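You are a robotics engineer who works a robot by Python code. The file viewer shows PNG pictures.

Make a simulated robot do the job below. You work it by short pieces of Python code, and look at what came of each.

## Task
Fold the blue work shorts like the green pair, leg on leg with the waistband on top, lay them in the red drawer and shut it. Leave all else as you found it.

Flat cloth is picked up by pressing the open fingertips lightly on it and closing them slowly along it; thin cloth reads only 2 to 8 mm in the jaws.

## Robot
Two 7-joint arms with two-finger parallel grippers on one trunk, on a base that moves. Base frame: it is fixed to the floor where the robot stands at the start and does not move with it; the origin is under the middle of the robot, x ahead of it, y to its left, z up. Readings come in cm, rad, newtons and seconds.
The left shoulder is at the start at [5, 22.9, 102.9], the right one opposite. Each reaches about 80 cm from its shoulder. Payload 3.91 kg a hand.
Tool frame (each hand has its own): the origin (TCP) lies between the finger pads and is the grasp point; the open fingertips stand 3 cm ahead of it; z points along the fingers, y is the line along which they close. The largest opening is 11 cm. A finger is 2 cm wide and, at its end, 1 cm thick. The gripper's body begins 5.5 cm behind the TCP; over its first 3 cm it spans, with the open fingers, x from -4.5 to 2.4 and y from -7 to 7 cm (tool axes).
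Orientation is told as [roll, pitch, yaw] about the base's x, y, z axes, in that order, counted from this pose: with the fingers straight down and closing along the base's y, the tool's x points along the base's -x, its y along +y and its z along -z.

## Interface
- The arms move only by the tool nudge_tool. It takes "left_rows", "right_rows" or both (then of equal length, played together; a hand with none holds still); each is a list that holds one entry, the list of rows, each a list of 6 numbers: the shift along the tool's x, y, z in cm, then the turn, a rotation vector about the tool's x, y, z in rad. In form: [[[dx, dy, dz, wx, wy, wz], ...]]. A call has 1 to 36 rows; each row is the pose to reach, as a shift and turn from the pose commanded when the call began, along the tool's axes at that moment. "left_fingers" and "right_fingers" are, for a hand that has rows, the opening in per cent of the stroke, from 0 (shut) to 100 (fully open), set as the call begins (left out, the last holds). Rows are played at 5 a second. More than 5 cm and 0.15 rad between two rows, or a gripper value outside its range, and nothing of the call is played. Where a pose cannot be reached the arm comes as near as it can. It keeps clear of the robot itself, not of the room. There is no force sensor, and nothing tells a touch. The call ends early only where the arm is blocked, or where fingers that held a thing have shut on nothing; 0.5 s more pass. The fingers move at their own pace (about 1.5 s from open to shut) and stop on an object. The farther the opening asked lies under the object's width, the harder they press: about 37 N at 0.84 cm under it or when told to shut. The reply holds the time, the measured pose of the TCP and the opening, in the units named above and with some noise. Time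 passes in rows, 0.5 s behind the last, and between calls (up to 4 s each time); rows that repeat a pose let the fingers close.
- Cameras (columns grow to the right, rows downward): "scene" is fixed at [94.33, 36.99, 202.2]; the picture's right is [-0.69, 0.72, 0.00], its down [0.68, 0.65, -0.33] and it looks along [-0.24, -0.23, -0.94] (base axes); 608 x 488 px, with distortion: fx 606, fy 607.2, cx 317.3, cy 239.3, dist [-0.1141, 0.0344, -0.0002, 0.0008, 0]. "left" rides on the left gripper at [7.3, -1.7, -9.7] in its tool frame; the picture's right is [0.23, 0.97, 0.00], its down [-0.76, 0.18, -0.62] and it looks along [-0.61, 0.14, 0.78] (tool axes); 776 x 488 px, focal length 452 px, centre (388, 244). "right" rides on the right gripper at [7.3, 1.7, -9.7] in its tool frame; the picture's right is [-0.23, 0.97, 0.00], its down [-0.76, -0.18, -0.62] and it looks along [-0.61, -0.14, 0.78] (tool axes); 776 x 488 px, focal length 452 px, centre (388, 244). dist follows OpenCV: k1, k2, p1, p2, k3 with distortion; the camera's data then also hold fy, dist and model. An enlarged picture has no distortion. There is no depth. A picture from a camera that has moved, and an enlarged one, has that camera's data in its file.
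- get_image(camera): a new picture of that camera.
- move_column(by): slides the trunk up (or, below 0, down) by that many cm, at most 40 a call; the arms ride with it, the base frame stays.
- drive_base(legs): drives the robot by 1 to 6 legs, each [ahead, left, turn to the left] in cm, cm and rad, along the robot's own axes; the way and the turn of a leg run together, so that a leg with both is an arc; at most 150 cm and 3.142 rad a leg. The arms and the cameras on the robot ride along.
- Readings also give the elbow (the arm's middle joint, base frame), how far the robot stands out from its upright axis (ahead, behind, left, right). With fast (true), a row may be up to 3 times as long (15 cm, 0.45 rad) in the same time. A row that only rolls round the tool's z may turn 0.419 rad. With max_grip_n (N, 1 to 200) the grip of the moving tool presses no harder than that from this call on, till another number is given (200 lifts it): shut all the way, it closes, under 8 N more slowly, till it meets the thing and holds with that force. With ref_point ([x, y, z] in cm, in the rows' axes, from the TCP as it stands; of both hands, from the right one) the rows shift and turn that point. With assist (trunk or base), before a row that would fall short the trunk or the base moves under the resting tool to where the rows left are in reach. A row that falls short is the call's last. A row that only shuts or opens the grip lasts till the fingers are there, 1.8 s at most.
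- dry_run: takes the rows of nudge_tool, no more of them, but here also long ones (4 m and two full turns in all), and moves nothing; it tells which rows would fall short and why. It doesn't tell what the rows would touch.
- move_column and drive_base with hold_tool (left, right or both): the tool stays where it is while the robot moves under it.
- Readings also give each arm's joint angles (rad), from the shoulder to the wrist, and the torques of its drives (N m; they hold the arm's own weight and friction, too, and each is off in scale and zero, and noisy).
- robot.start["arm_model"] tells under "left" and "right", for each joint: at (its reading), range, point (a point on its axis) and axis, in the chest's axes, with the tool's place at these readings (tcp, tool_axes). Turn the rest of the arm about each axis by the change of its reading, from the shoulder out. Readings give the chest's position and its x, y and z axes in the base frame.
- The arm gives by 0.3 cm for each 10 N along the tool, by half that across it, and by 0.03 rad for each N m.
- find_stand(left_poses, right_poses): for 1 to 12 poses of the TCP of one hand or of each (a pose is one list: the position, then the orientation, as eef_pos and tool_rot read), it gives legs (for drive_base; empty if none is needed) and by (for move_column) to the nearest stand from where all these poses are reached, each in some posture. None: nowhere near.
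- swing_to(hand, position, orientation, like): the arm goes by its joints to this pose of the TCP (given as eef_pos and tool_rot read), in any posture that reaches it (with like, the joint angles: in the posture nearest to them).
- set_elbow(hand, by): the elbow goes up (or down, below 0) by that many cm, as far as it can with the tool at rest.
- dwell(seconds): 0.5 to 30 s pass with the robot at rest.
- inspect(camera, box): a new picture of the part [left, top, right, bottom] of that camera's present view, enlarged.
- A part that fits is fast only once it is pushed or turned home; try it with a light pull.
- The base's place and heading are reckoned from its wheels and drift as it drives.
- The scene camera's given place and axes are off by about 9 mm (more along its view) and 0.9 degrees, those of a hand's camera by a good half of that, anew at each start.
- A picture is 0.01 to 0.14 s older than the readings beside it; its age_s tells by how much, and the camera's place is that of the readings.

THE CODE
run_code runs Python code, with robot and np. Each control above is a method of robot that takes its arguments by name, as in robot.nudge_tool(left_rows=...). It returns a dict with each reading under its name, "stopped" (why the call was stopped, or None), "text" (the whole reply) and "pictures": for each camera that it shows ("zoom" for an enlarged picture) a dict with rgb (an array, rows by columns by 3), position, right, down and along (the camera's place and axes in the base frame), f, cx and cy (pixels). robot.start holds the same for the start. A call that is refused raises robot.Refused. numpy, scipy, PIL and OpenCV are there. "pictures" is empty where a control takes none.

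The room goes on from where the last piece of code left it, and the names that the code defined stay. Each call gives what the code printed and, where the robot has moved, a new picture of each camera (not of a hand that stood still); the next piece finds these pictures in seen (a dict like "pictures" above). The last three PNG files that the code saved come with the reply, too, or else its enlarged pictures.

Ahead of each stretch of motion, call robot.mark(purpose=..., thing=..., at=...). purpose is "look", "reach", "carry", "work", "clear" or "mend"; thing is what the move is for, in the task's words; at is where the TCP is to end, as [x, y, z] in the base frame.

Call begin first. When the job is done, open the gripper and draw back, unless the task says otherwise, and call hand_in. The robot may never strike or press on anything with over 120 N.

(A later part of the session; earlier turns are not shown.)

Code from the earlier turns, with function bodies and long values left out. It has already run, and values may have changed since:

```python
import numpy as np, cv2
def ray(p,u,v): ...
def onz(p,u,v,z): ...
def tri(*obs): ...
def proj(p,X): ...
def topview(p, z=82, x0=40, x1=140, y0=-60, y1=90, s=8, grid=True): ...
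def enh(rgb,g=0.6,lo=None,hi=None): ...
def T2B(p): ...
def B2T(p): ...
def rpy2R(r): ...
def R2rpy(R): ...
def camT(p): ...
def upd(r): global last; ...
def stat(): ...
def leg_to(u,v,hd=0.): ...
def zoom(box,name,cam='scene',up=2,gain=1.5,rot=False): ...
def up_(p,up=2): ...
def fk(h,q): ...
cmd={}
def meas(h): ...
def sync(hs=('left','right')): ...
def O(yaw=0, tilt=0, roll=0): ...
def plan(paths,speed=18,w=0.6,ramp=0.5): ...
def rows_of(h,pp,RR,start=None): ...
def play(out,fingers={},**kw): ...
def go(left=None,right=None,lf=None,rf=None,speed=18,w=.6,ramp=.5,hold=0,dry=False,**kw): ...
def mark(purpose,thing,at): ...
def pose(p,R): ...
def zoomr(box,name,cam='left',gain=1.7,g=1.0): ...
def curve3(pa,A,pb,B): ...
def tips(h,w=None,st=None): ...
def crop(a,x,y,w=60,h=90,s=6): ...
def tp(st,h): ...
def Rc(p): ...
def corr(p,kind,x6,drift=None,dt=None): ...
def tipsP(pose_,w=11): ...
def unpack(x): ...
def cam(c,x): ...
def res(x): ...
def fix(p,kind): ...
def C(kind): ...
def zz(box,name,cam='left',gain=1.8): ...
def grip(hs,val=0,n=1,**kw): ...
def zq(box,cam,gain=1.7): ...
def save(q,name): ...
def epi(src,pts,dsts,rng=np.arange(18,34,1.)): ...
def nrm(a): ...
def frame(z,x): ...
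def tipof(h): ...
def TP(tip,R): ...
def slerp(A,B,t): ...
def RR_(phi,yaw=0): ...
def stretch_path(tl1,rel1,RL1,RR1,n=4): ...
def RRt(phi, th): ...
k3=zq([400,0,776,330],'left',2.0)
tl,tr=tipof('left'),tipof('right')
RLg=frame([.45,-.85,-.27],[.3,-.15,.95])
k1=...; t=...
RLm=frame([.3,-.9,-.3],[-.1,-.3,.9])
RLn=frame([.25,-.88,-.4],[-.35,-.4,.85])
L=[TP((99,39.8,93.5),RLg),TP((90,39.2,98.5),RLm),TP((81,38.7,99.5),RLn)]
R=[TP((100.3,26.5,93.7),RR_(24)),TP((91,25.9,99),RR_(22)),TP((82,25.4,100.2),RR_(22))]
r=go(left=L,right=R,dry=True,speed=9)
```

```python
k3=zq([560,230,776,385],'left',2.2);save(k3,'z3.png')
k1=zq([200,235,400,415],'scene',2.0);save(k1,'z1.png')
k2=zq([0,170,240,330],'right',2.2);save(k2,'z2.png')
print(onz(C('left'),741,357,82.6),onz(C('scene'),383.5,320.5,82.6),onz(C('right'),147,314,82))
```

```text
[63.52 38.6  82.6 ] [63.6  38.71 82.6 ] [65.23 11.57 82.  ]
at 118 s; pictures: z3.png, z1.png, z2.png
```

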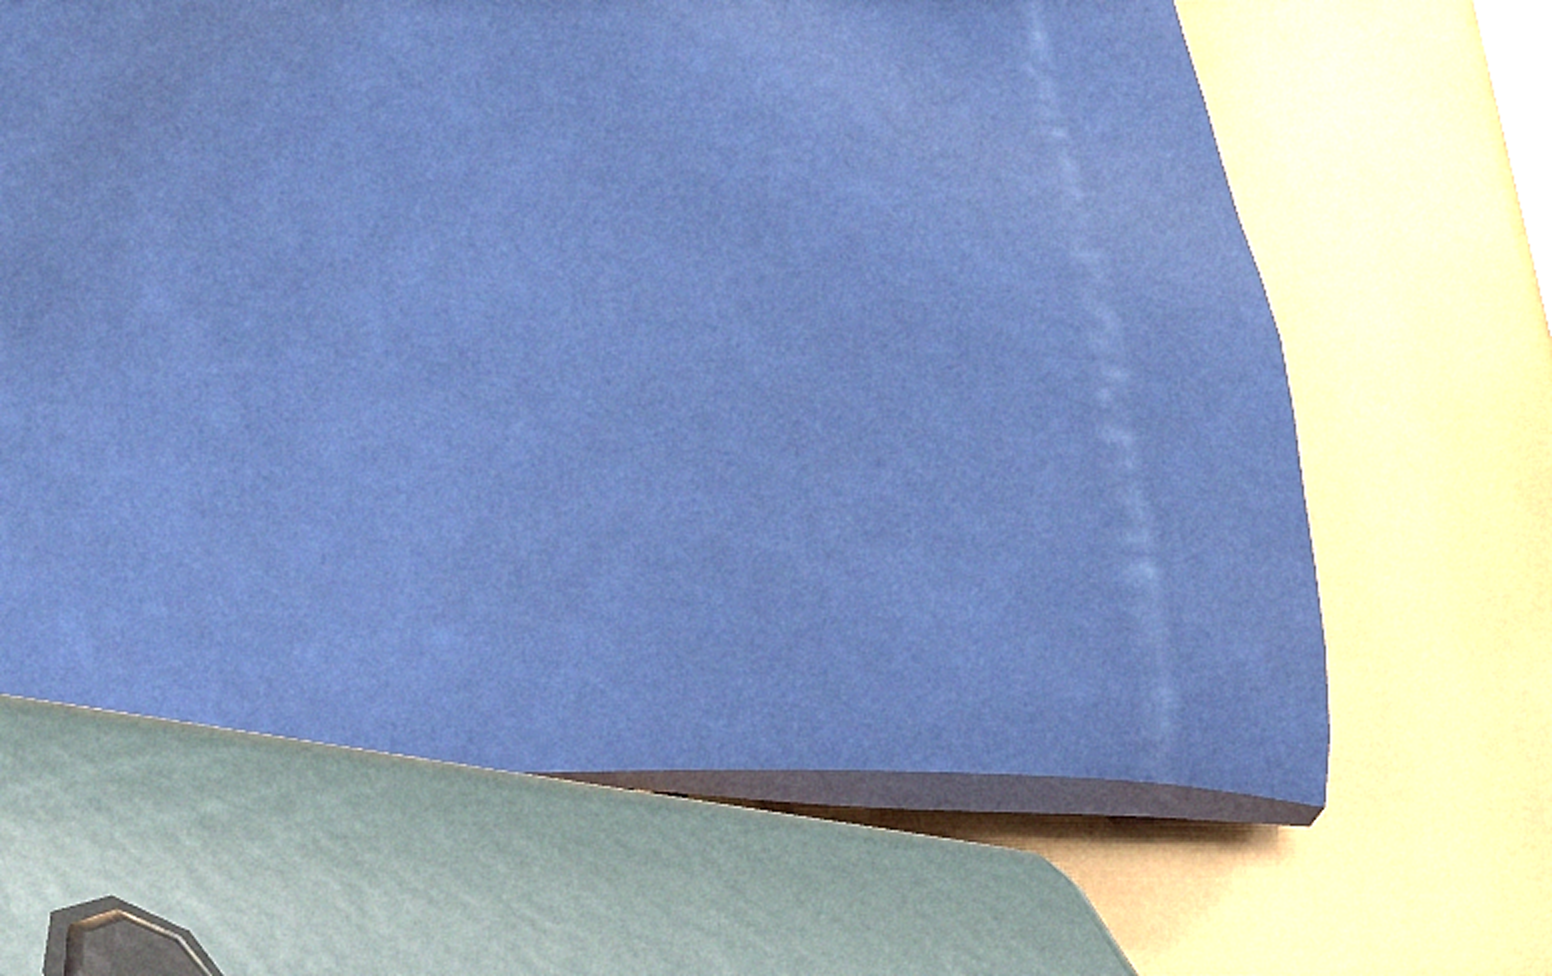

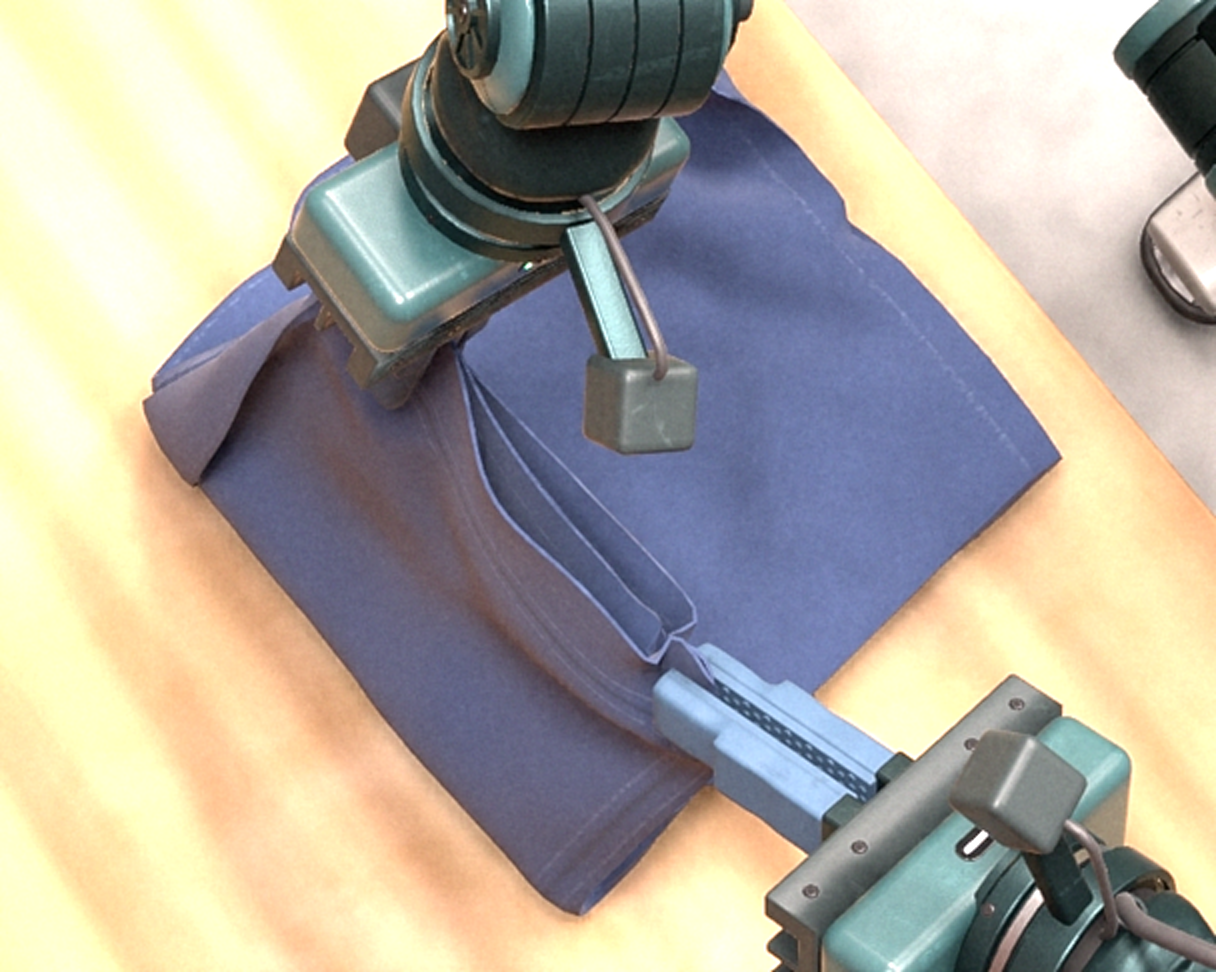

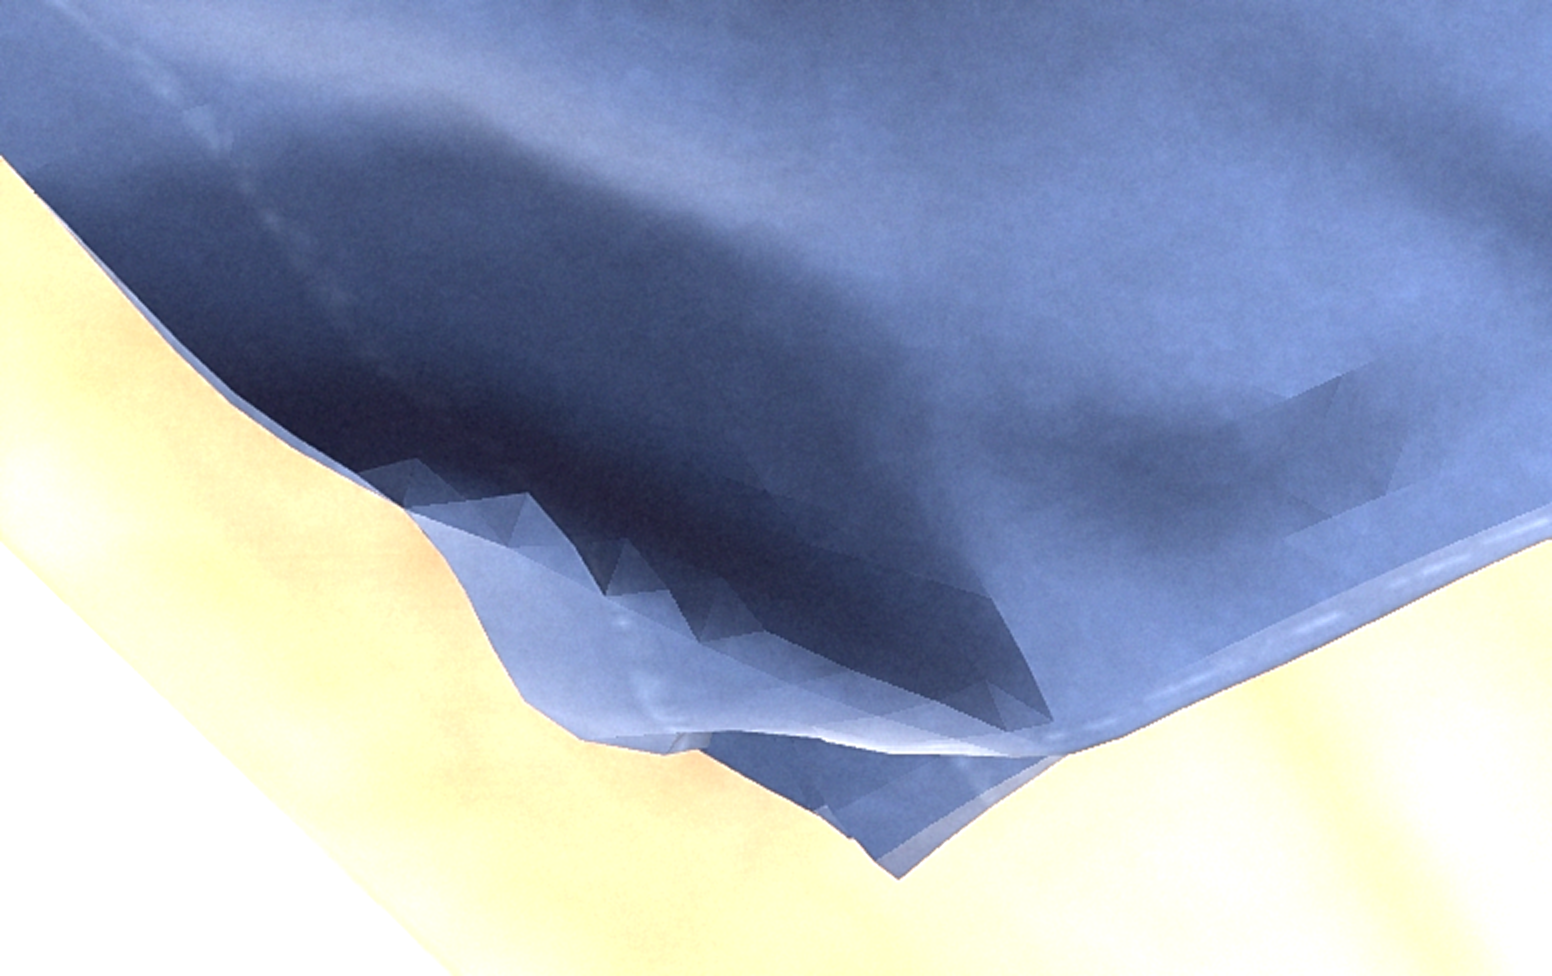

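```python
tl,tr=tipof('left'),tipof('right');print(tl,tr)
RLo=frame([.22,-.85,-.48],[-.7,-.45,.55]);RLp=frame([.2,-.82,-.53],[-.85,-.42,.32])
L=[TP((72,37.9,96.5),slerp(RLn,RLo,.6)),TP((63.5,37.0,90.5),RLo),TP((58.6,36.6,85.6),RLp)]
R=[TP((72.8,24.6,97),RR_(30)),TP((64.2,23.7,90.8),RR_(40)),TP((59.2,23.3,85.3),RR_(50))]
r=go(left=L,right=R,dry=True,speed=9)
if 'every row' in r['text']:
    mark('work','blue work shorts (fold waistband over)',L[-1][0])
    go(left=L,right=R,speed=[10,9,7],ramp=.6)
    r=robot.get_image(camera='scene');c=fix(camT(r['pictures']['scene']),'scene')
    t=topview(c,z=83.5,x0=45,x1=95,y0=2,y1=52,s=19);save(np.clip(t*1.6,0,255).astype(np.uint8),'z2.png')
    k1=zq([225,205,425,385],'scene',2.0);save(k1,'z1.png')
stat()
```

```text
[80.99 38.88 99.56] [ 81.95  25.63 100.23]
dry 19 right hand would fall short: row 15, 16, 17, 18, 19 (row 15: joint 3, 5 at its end (1 is at the shoulder); short by 0.9 cm and 0.017 rad; another posture of the arm reaches the last pose; with assist the robot looks for a place from which the rows are in reach)
left T [ 80.24  41.53 100.75] rpy [-0.8   0.97  0.95] w 0.41 elb [ 54.36  79.28 112.71] q [1.204, 0.635, -1.456, 1.482, -0.909, 0.511, -1.527]
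right T [ 80.82  25.63 103.01] rpy [ 0.38  0.   -1.57] w 0.55 elb [ 56.39   3.37 131.08] q [1.944, 0.499, -2.133, 1.632, -1.621, 1.005, -0.419]
base T [24.93 40.11] 0.001 chest z 121.82 stopped None t 117.4 [60.0, 30.0, 46.0, 43.0]
at 118 s; pictures: scene
```

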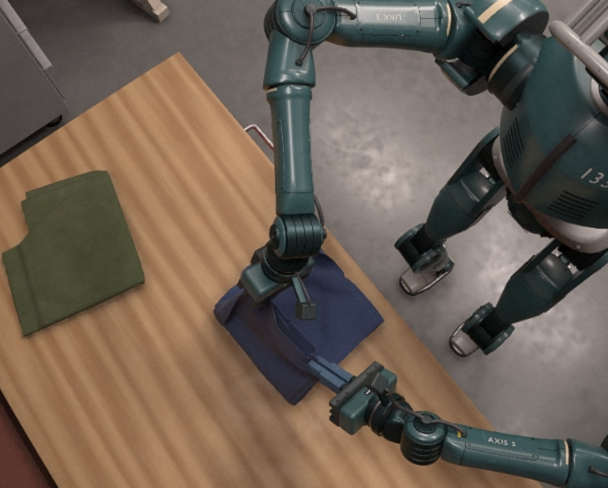

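```python
for ph,inw in [(40,0),(32,0),(40,.25),(35,.25),(25,0)]:
    Qe=frame([np.sin(np.radians(ph)),inw,-np.cos(np.radians(ph))],[0,1,0])
    R=[TP((72.8,24.6,97),slerp(RR_(22),Qe,.3)),TP((64.2,23.7,90.8),slerp(RR_(22),Qe,.7)),TP((59.2,23.3,85.3),Qe)]
    print(ph,inw,end=' ');r=go(left=L,right=R,dry=True,speed=9)
```

```text
40 0 dry 19 right hand would fall short: row 17, 18, 19 (row 17: joint 3, 5 at its end (1 is at the shoulder); short by 0.8 cm and 0.017 rad; another posture of the arm reaches the last pose; with assist the robot looks for a place from which the rows are in reach)
32 0 dry 19 every row is in reach
40 0.25 dry 19 right hand would fall short: row 15, 16, 17, 18, 19 (row 15: joint 5 at its end (1 is at the shoulder); short by 0.4 cm and 0.0 rad; another posture of the arm reaches the last pose; with assist the robot looks for a place from which the rows are in reach)
35 0.25 dry 19 right hand would fall short: row 18, 19 (row 18: joint 5 at its end (1 is at the shoulder); short by 1.1 cm and 0.017 rad; another posture of the arm reaches the last pose; with assist the robot looks for a place from which the rows are in reach)
25 0 dry 19 every row is in reach
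at 118 s; pictures: scene
```

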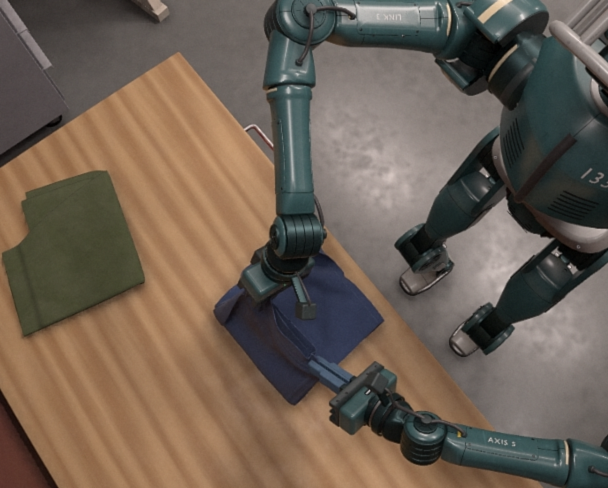

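```python
Qe=RR_(32)
R=[TP((72.8,24.6,97),slerp(RR_(22),Qe,.3)),TP((64.2,23.7,90.8),slerp(RR_(22),Qe,.7)),TP((59.4,23.3,85.0),Qe)]
mark('work','blue work shorts (fold waistband over)',L[-1][0])
go(left=L,right=R,speed=[10,9,7],ramp=.6)
def look(x0=45,x1=95,y0=2,y1=52,z=83.5,s=19,name='z2.png',gain=1.6):
    r=robot.get_image(camera='scene');c=fix(camT(r['pictures']['scene']),'scene')
    t=topview(c,z=z,x0=x0,x1=x1,y0=y0,y1=y1,s=s);save(np.clip(t*gain,0,255).astype(np.uint8),name);return c
look()
k1=zq([225,205,425,385],'scene',2.0);save(k1,'z1.png')
stat()
```

```text
left at [57.98 39.05 87.28] err [-0.02 -0.02  0.08] aerr 0.004 w 0.38
right at [57.79 23.34 87.66] err [-0.02  0.04  0.12] aerr 0.003 w 0.55
left T [57.98 39.05 87.28] rpy [-0.97  0.33  0.46] w 0.38 elb [ 57.51  76.28 118.  ] q [1.487, 0.501, -2.426, 2.04, -0.838, -0.41, -2.215]
right T [57.79 23.34 87.66] rpy [ 0.56 -0.   -1.57] w 0.55 elb [ 53.82  -2.65 117.6 ] q [1.447, 0.723, -2.285, 2.384, -2.812, 1.347, 0.469]
base T [24.92 40.11] 0.001 chest z 121.86 stopped None t 122.5 [39.0, 30.0, 44.0, 49.0]
at 123 s; pictures: scene, right, left, z2.png, z1.png
```

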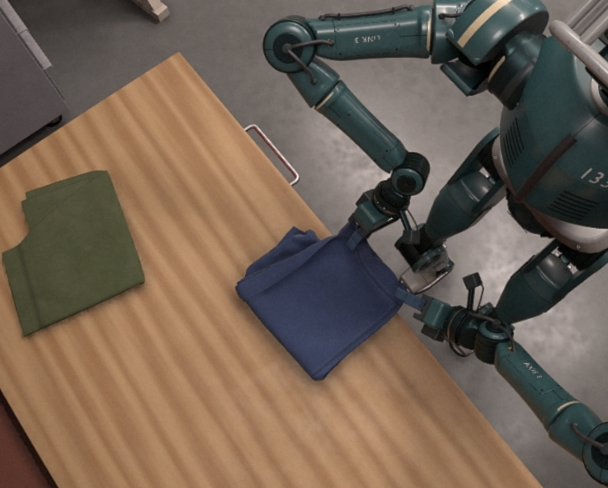

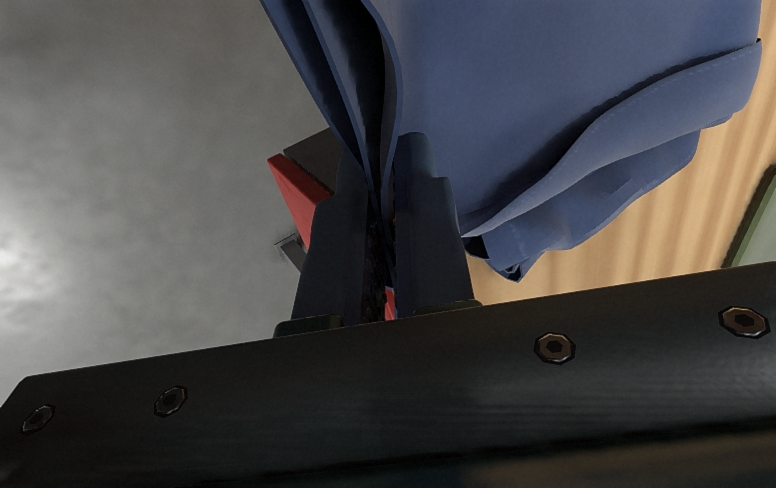

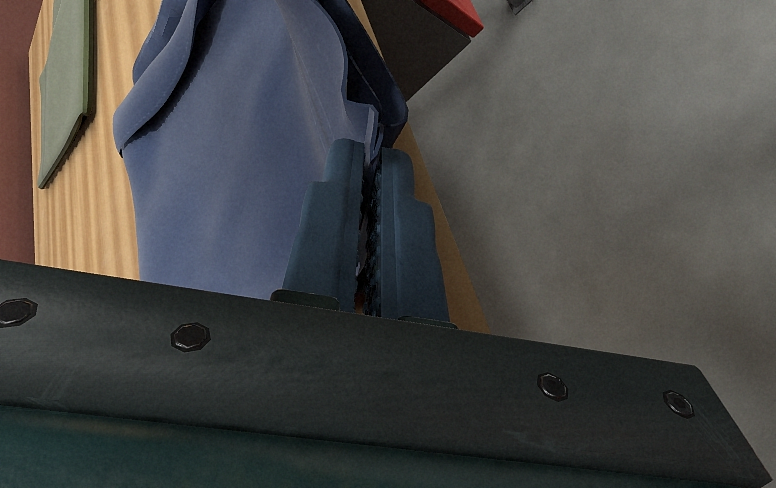

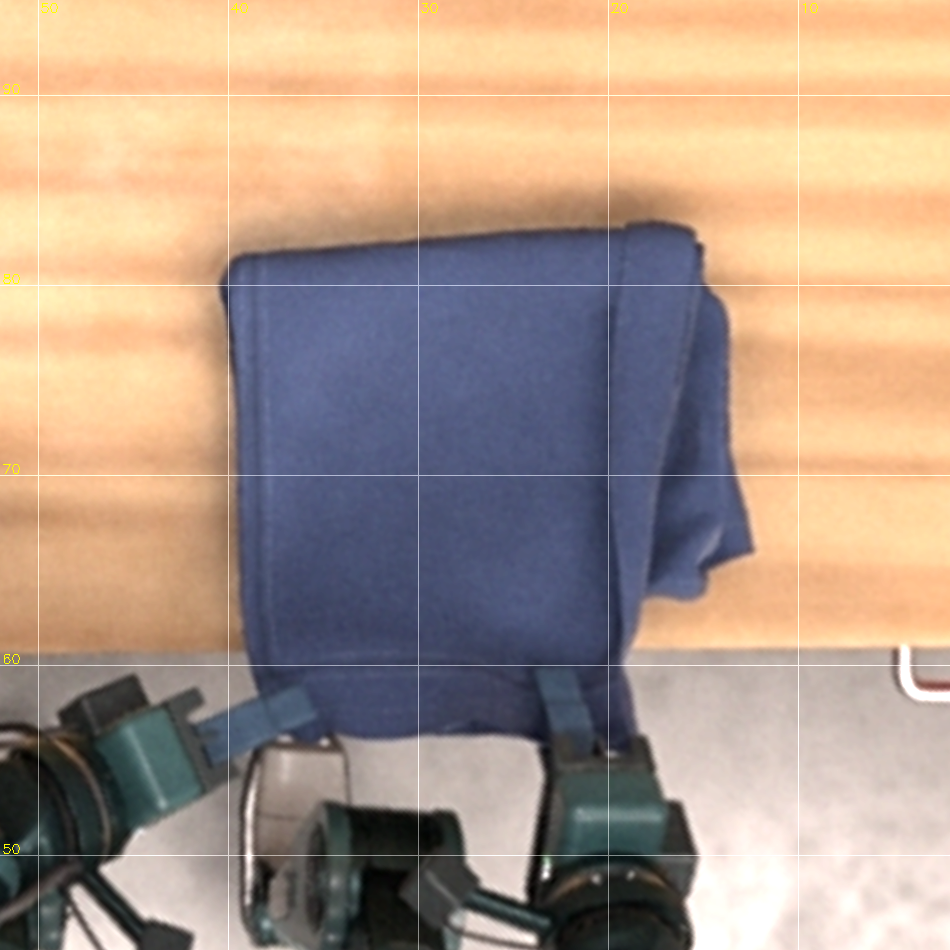

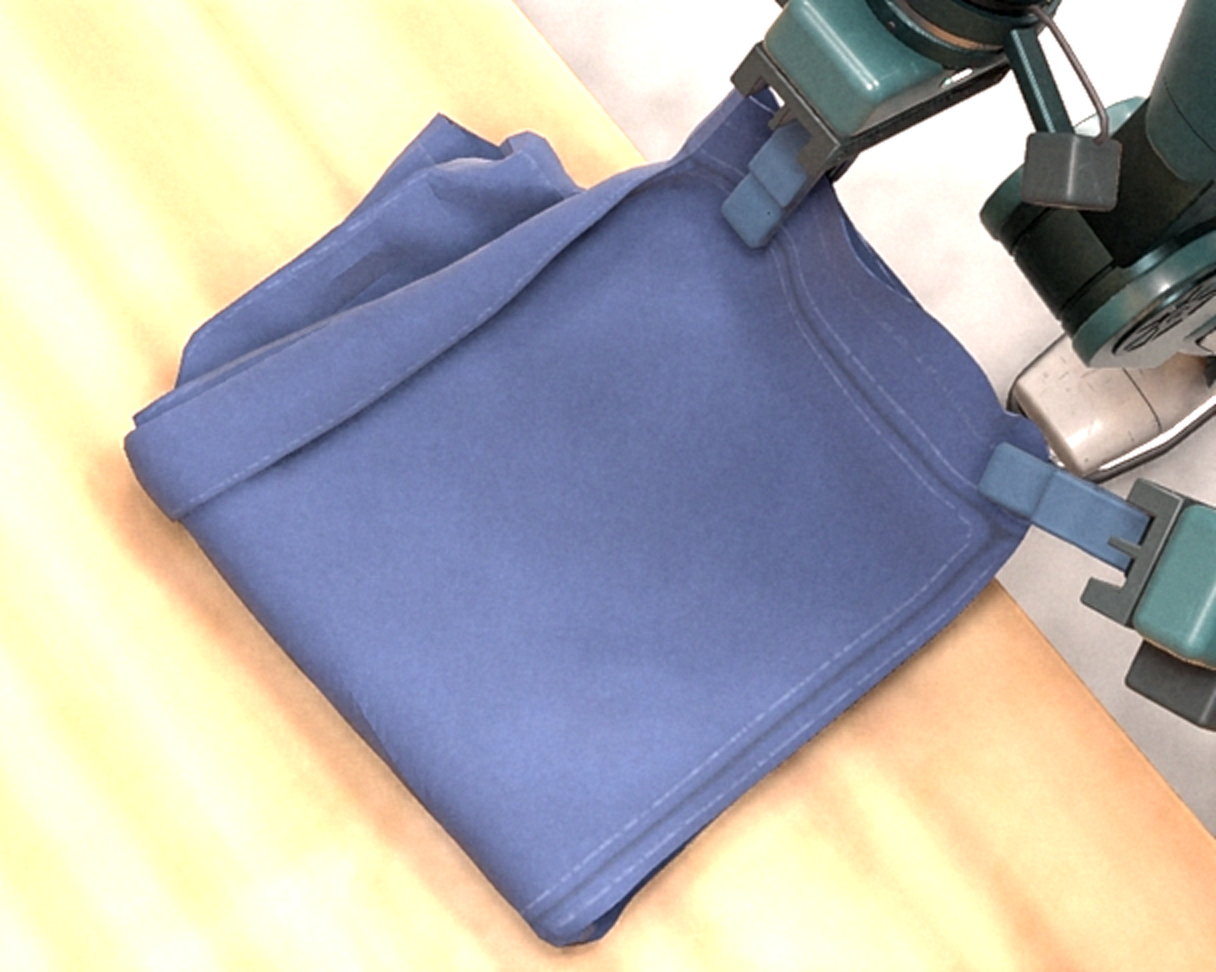

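```python
RLq=frame([.2,-.92,-.3],[-.1,-.3,.9])
L=[TP((63.5,37.2,93),RLo),TP((71,38,103),RLn),TP((73,38,111),RLq),TP((71.5,37.6,116.5),RLq)]
R=[TP((64.2,23.9,93),RR_(26)),TP((71.8,24.7,103.4),RR_(15)),TP((73.8,24.7,111.6),RR_(8)),TP((72.3,24.3,117.2),RR_(5))]
r=go(left=L,right=R,dry=True,speed=12)
if 'every row' in r['text']:
    mark('mend','blue work shorts (free the turned-over hip)',L[-1][0])
    go(left=L,right=R,speed=11,ramp=.7)
    k1=zq([215,190,425,385],'scene',2.2);save(k1,'z1.png')
stat()
```

```text
dry 19 every row is in reach
left at [ 70.85  40.39 117.43] err [-0.05 -0.    0.02] aerr 0.005 w 0.38
right at [ 71.99  24.28 120.21] err [-0.04 -0.02  0.02] aerr 0.007 w 0.55
left T [ 70.85  40.39 117.43] rpy [-0.5   1.22  1.26] w 0.38 elb [ 51.73  83.4  128.99] q [1.92, 0.796, -1.955, 1.96, -0.23, 0.265, -1.4]
right T [ 71.99  24.28 120.21] rpy [ 0.09  0.   -1.57] w 0.55 elb [ 52.5    0.3  135.28] q [2.121, 0.621, -1.77, 1.639, -1.196, 1.618, -0.585]
base T [24.92 40.11] 0.001 chest z 121.81 stopped None t 127.3 [52.0, 30.0, 50.0, 46.0]
at 128 s; pictures: scene, right, left, z1.png
```

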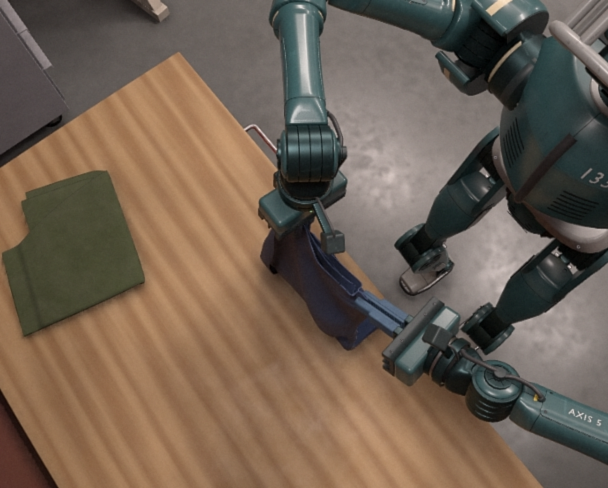

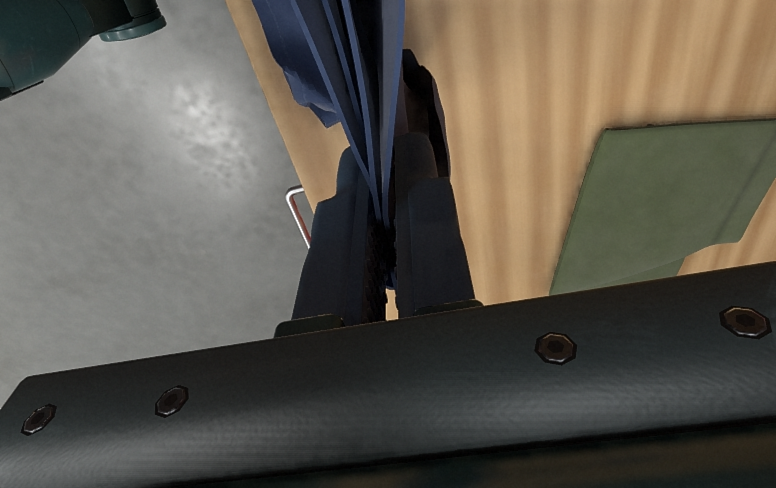

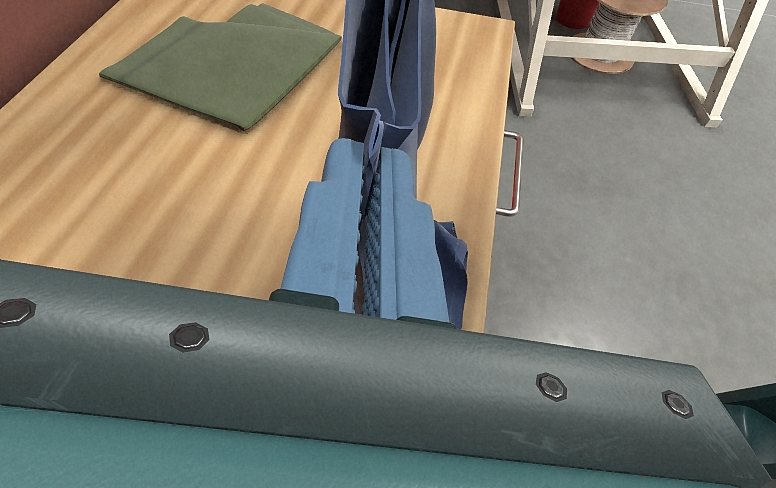

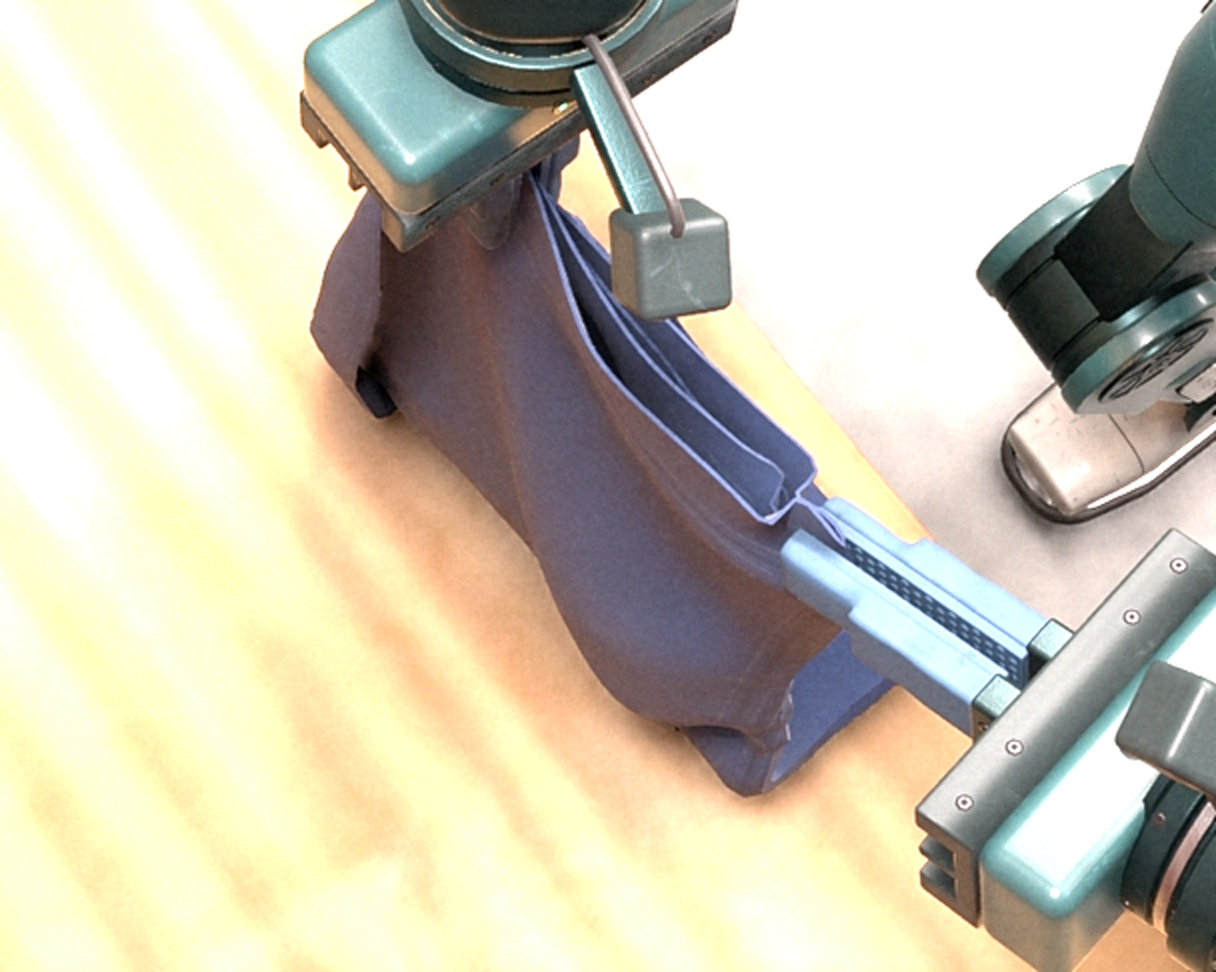

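```python
L=[TP((69.8,37.4,120),RLq)];R=[TP((70.4,24.2,121.5),RR_(0))]
go(left=L,right=R,speed=6,ramp=.5)
k1=zq([240,200,400,365],'scene',2.4);save(k1,'z1.png')
k2=zq([220,0,520,200],'right',2.6);save(k2,'z2.png')
```

```text
left at [ 69.11  40.15 120.91] err [-0.08 -0.04 -0.  ] aerr 0.006 w 0.41
right at [ 70.28  24.23 124.47] err [-0.12  0.03 -0.03] aerr 0.007 w 0.55
at 129 s; pictures: scene, right, left, z1.png, z2.png
```

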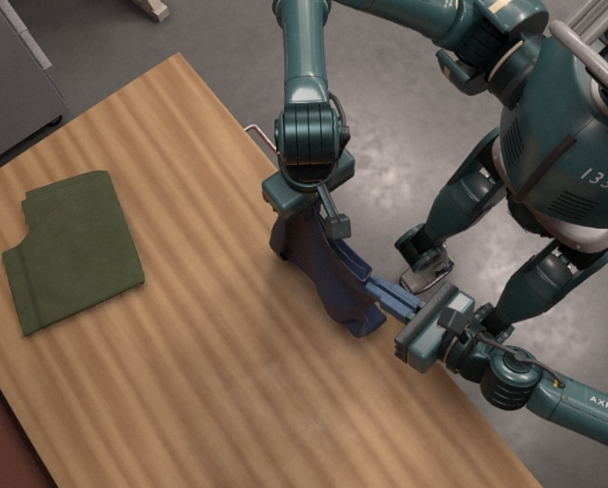

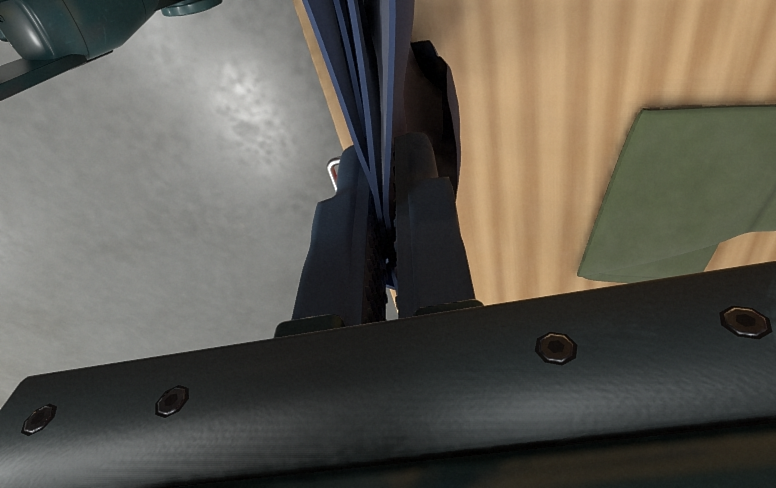

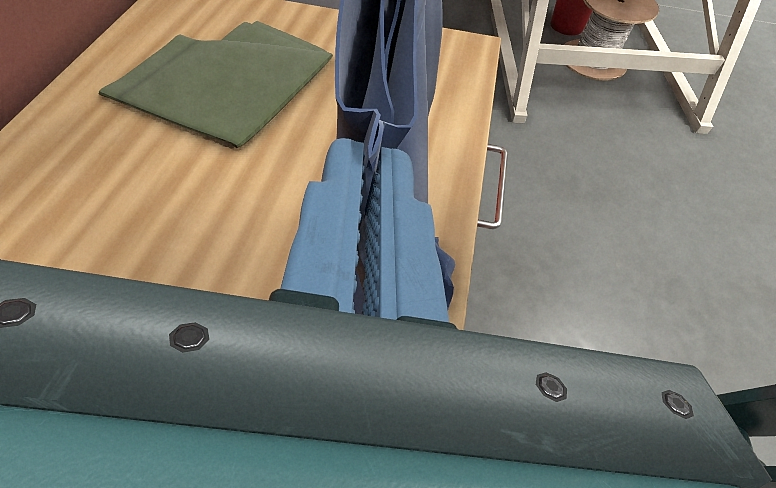

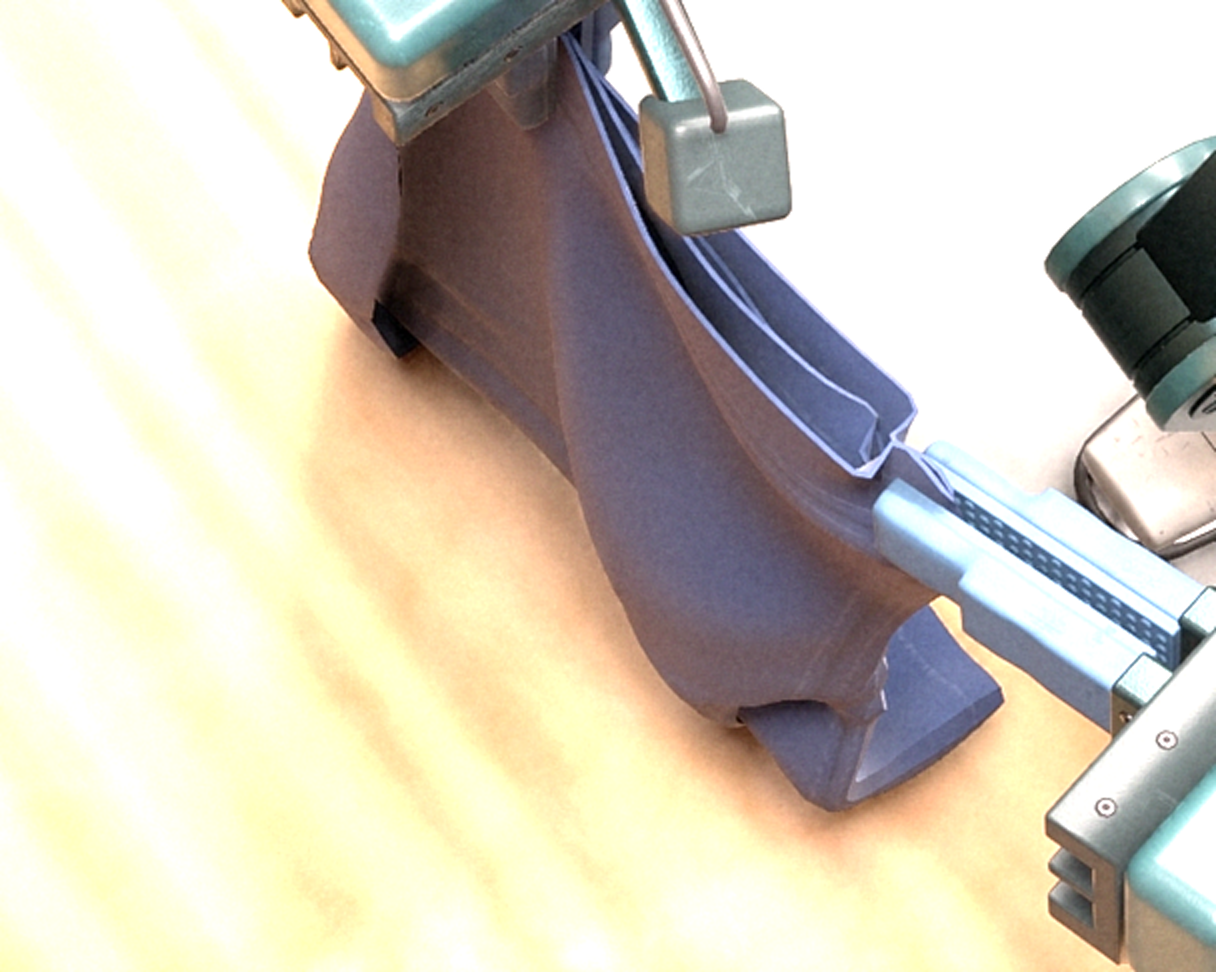

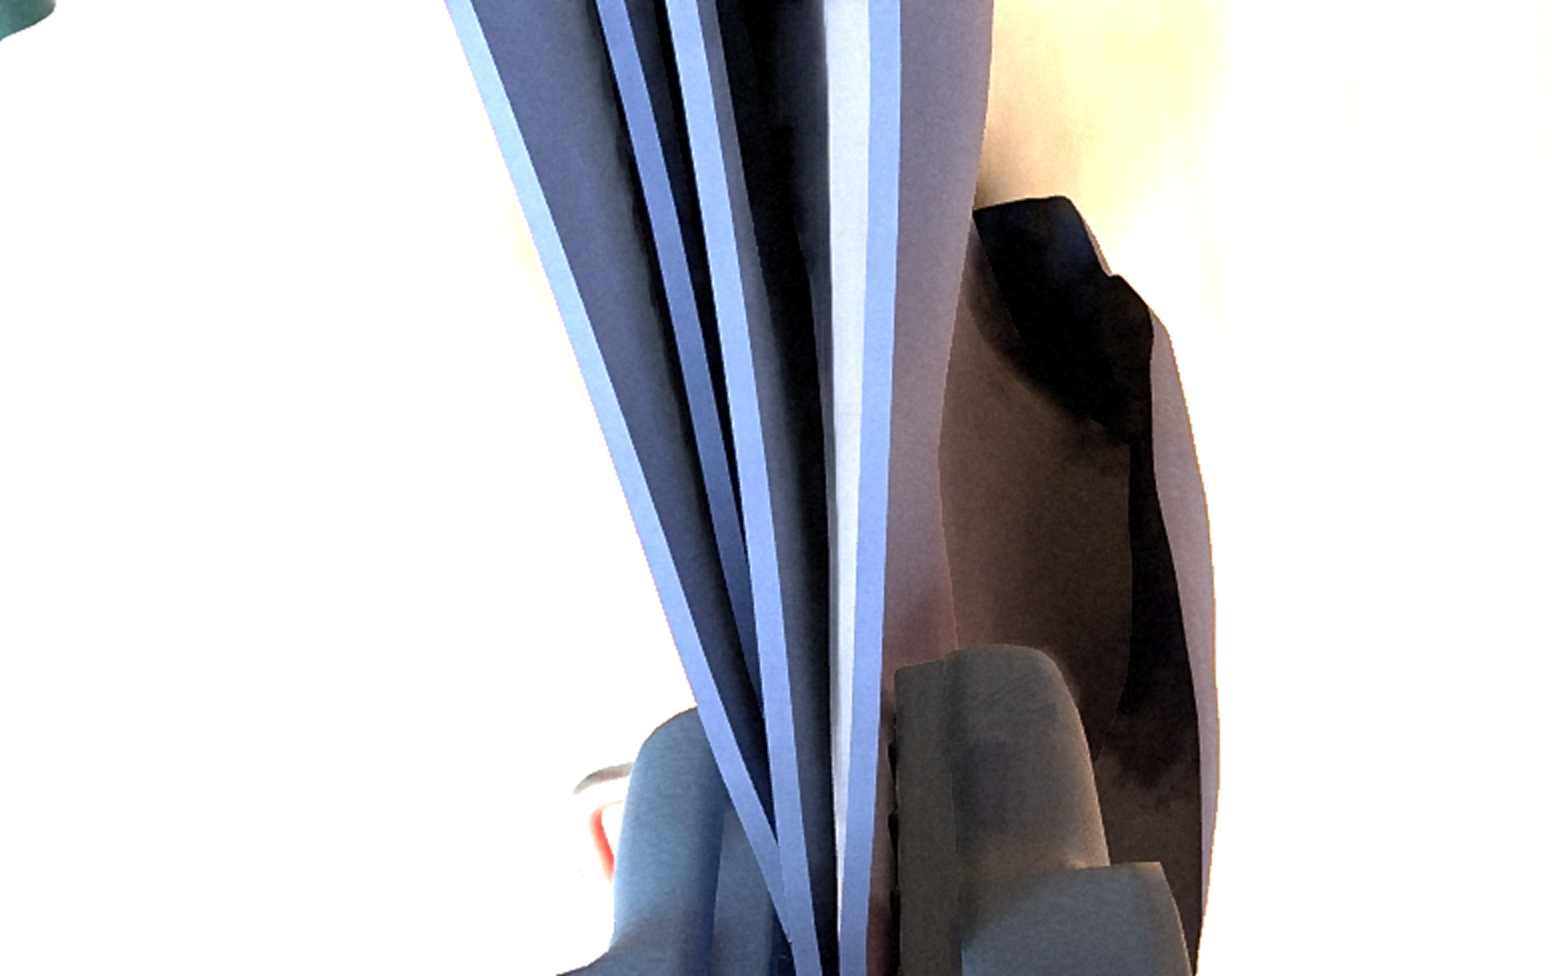

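```python
L=[TP((68.8,37.2,122.5),RLq)];R=[TP((68.0,24.2,125.3),RR_(0,-28))]
r=go(left=L,right=R,dry=True)
if 'every row' in r['text']:
    go(left=L,right=R,speed=5,ramp=.5)
    k1=zq([240,200,400,365],'scene',2.4);save(k1,'z1.png')
```

```text
dry 7 every row is in reach
left at [ 68.14  39.85 123.48] err [-0.06 -0.15  0.07] aerr 0.007 w 0.41
right at [ 68.    24.23 128.23] err [ 0.    0.03 -0.07] aerr 0.007 w 0.55
at 132 s; pictures: scene, right, left, z1.png
```

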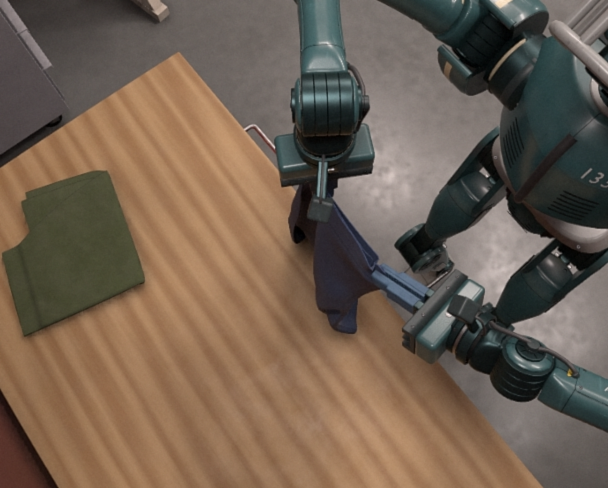

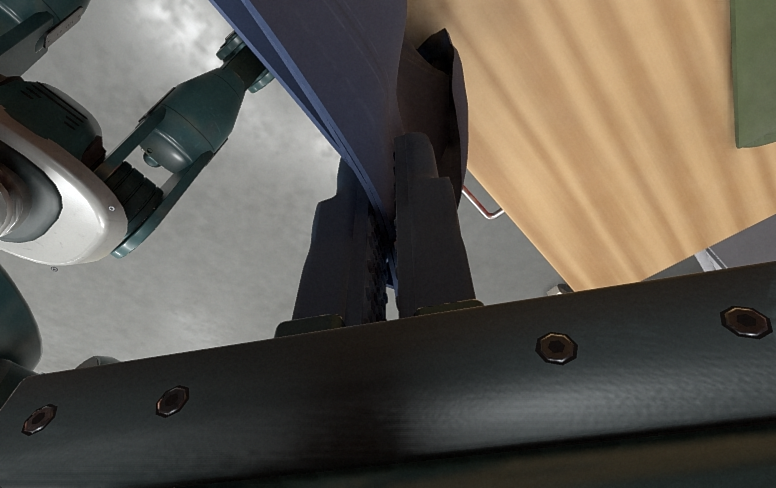

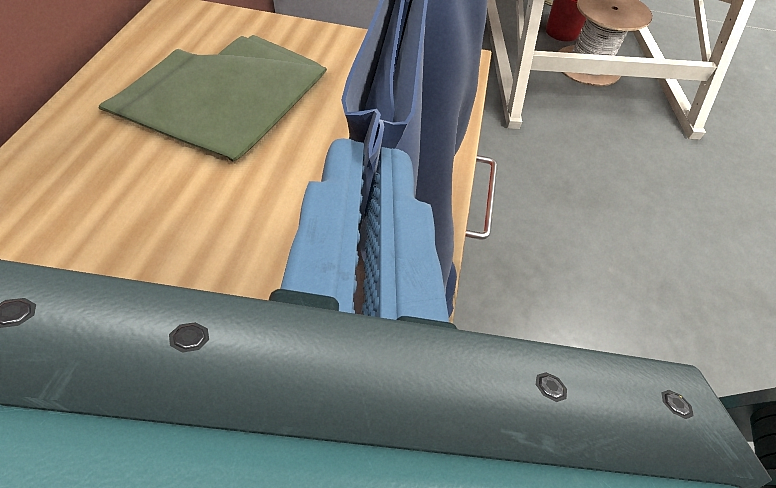

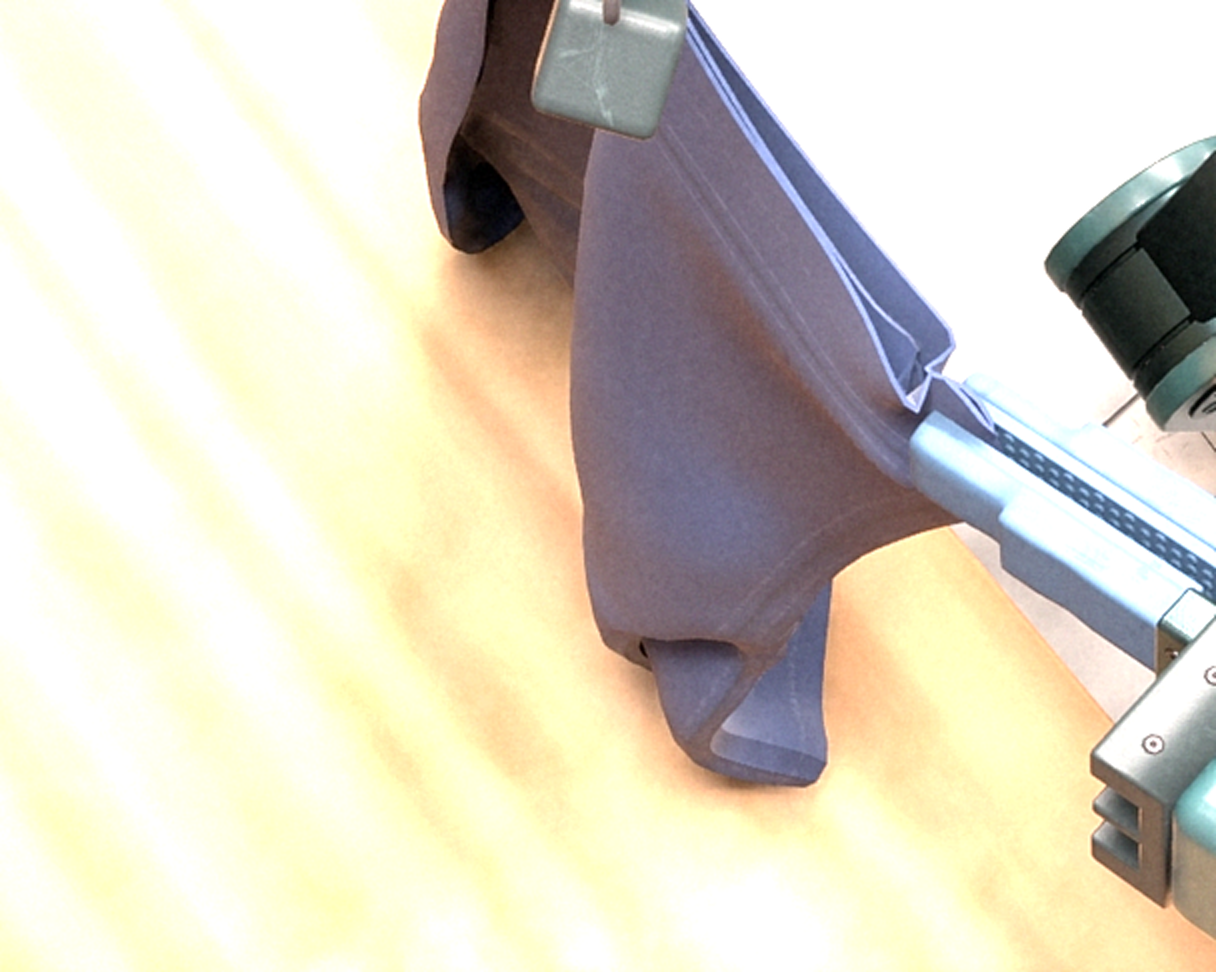

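```python
RLr=frame([0,-.95,-.3],[.3,-.28,.9])
L=[TP((65,38,128.5),RLq),TP((56,39.5,127),RLr),TP((54,40,116),RLr),TP((54,40,99),RLr)]
R=[TP((64.5,25,131.3),RR_(-12,-22)),TP((55.5,26.5,129.6),RR_(-25,-15)),TP((53.6,26.9,118.4),RR_(-35,-12)),TP((53.6,26.9,101.2),RR_(-40,-12))]
r=go(left=L,right=R,dry=True,speed=12)
```

```text
dry 22 every row is in reach
at 132 s; pictures: scene
```

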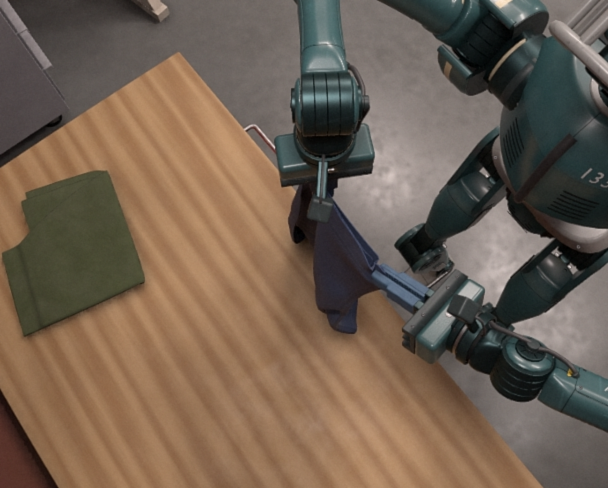

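```python
mark('mend','blue work shorts (free the turned-over hip)',L[-1][0])
go(left=L,right=R,speed=[9,9,12,13],ramp=.8)
k1=zq([310,170,480,330],'scene',2.6);save(k1,'z1.png')
stat()
```

```text
left at [53.93 42.85 99.99] err [-0.07 -0.01  0.09] aerr 0.007 w 0.38
right at [ 55.46  26.56 103.52] err [-0.03  0.07  0.02] aerr 0.010 w 0.55
left T [53.93 42.85 99.99] rpy [0.77 1.15 2.4 ] w 0.38 elb [ 46.82  88.07 116.72] q [1.316, 1.025, -1.955, 2.285, -0.291, 0.183, -1.552]
right T [ 55.46  26.56 103.52] rpy [-0.69 -0.   -1.78] w 0.55 elb [ 54.45  -1.35 128.  ] q [1.848, 0.677, -2.035, 1.92, -0.775, 1.426, -0.358]
base T [24.92 40.11] 0.001 chest z 121.87 stopped None t 137.4 [48.0, 30.0, 55.0, 48.0]
at 138 s; pictures: scene, right, left, z1.png
```

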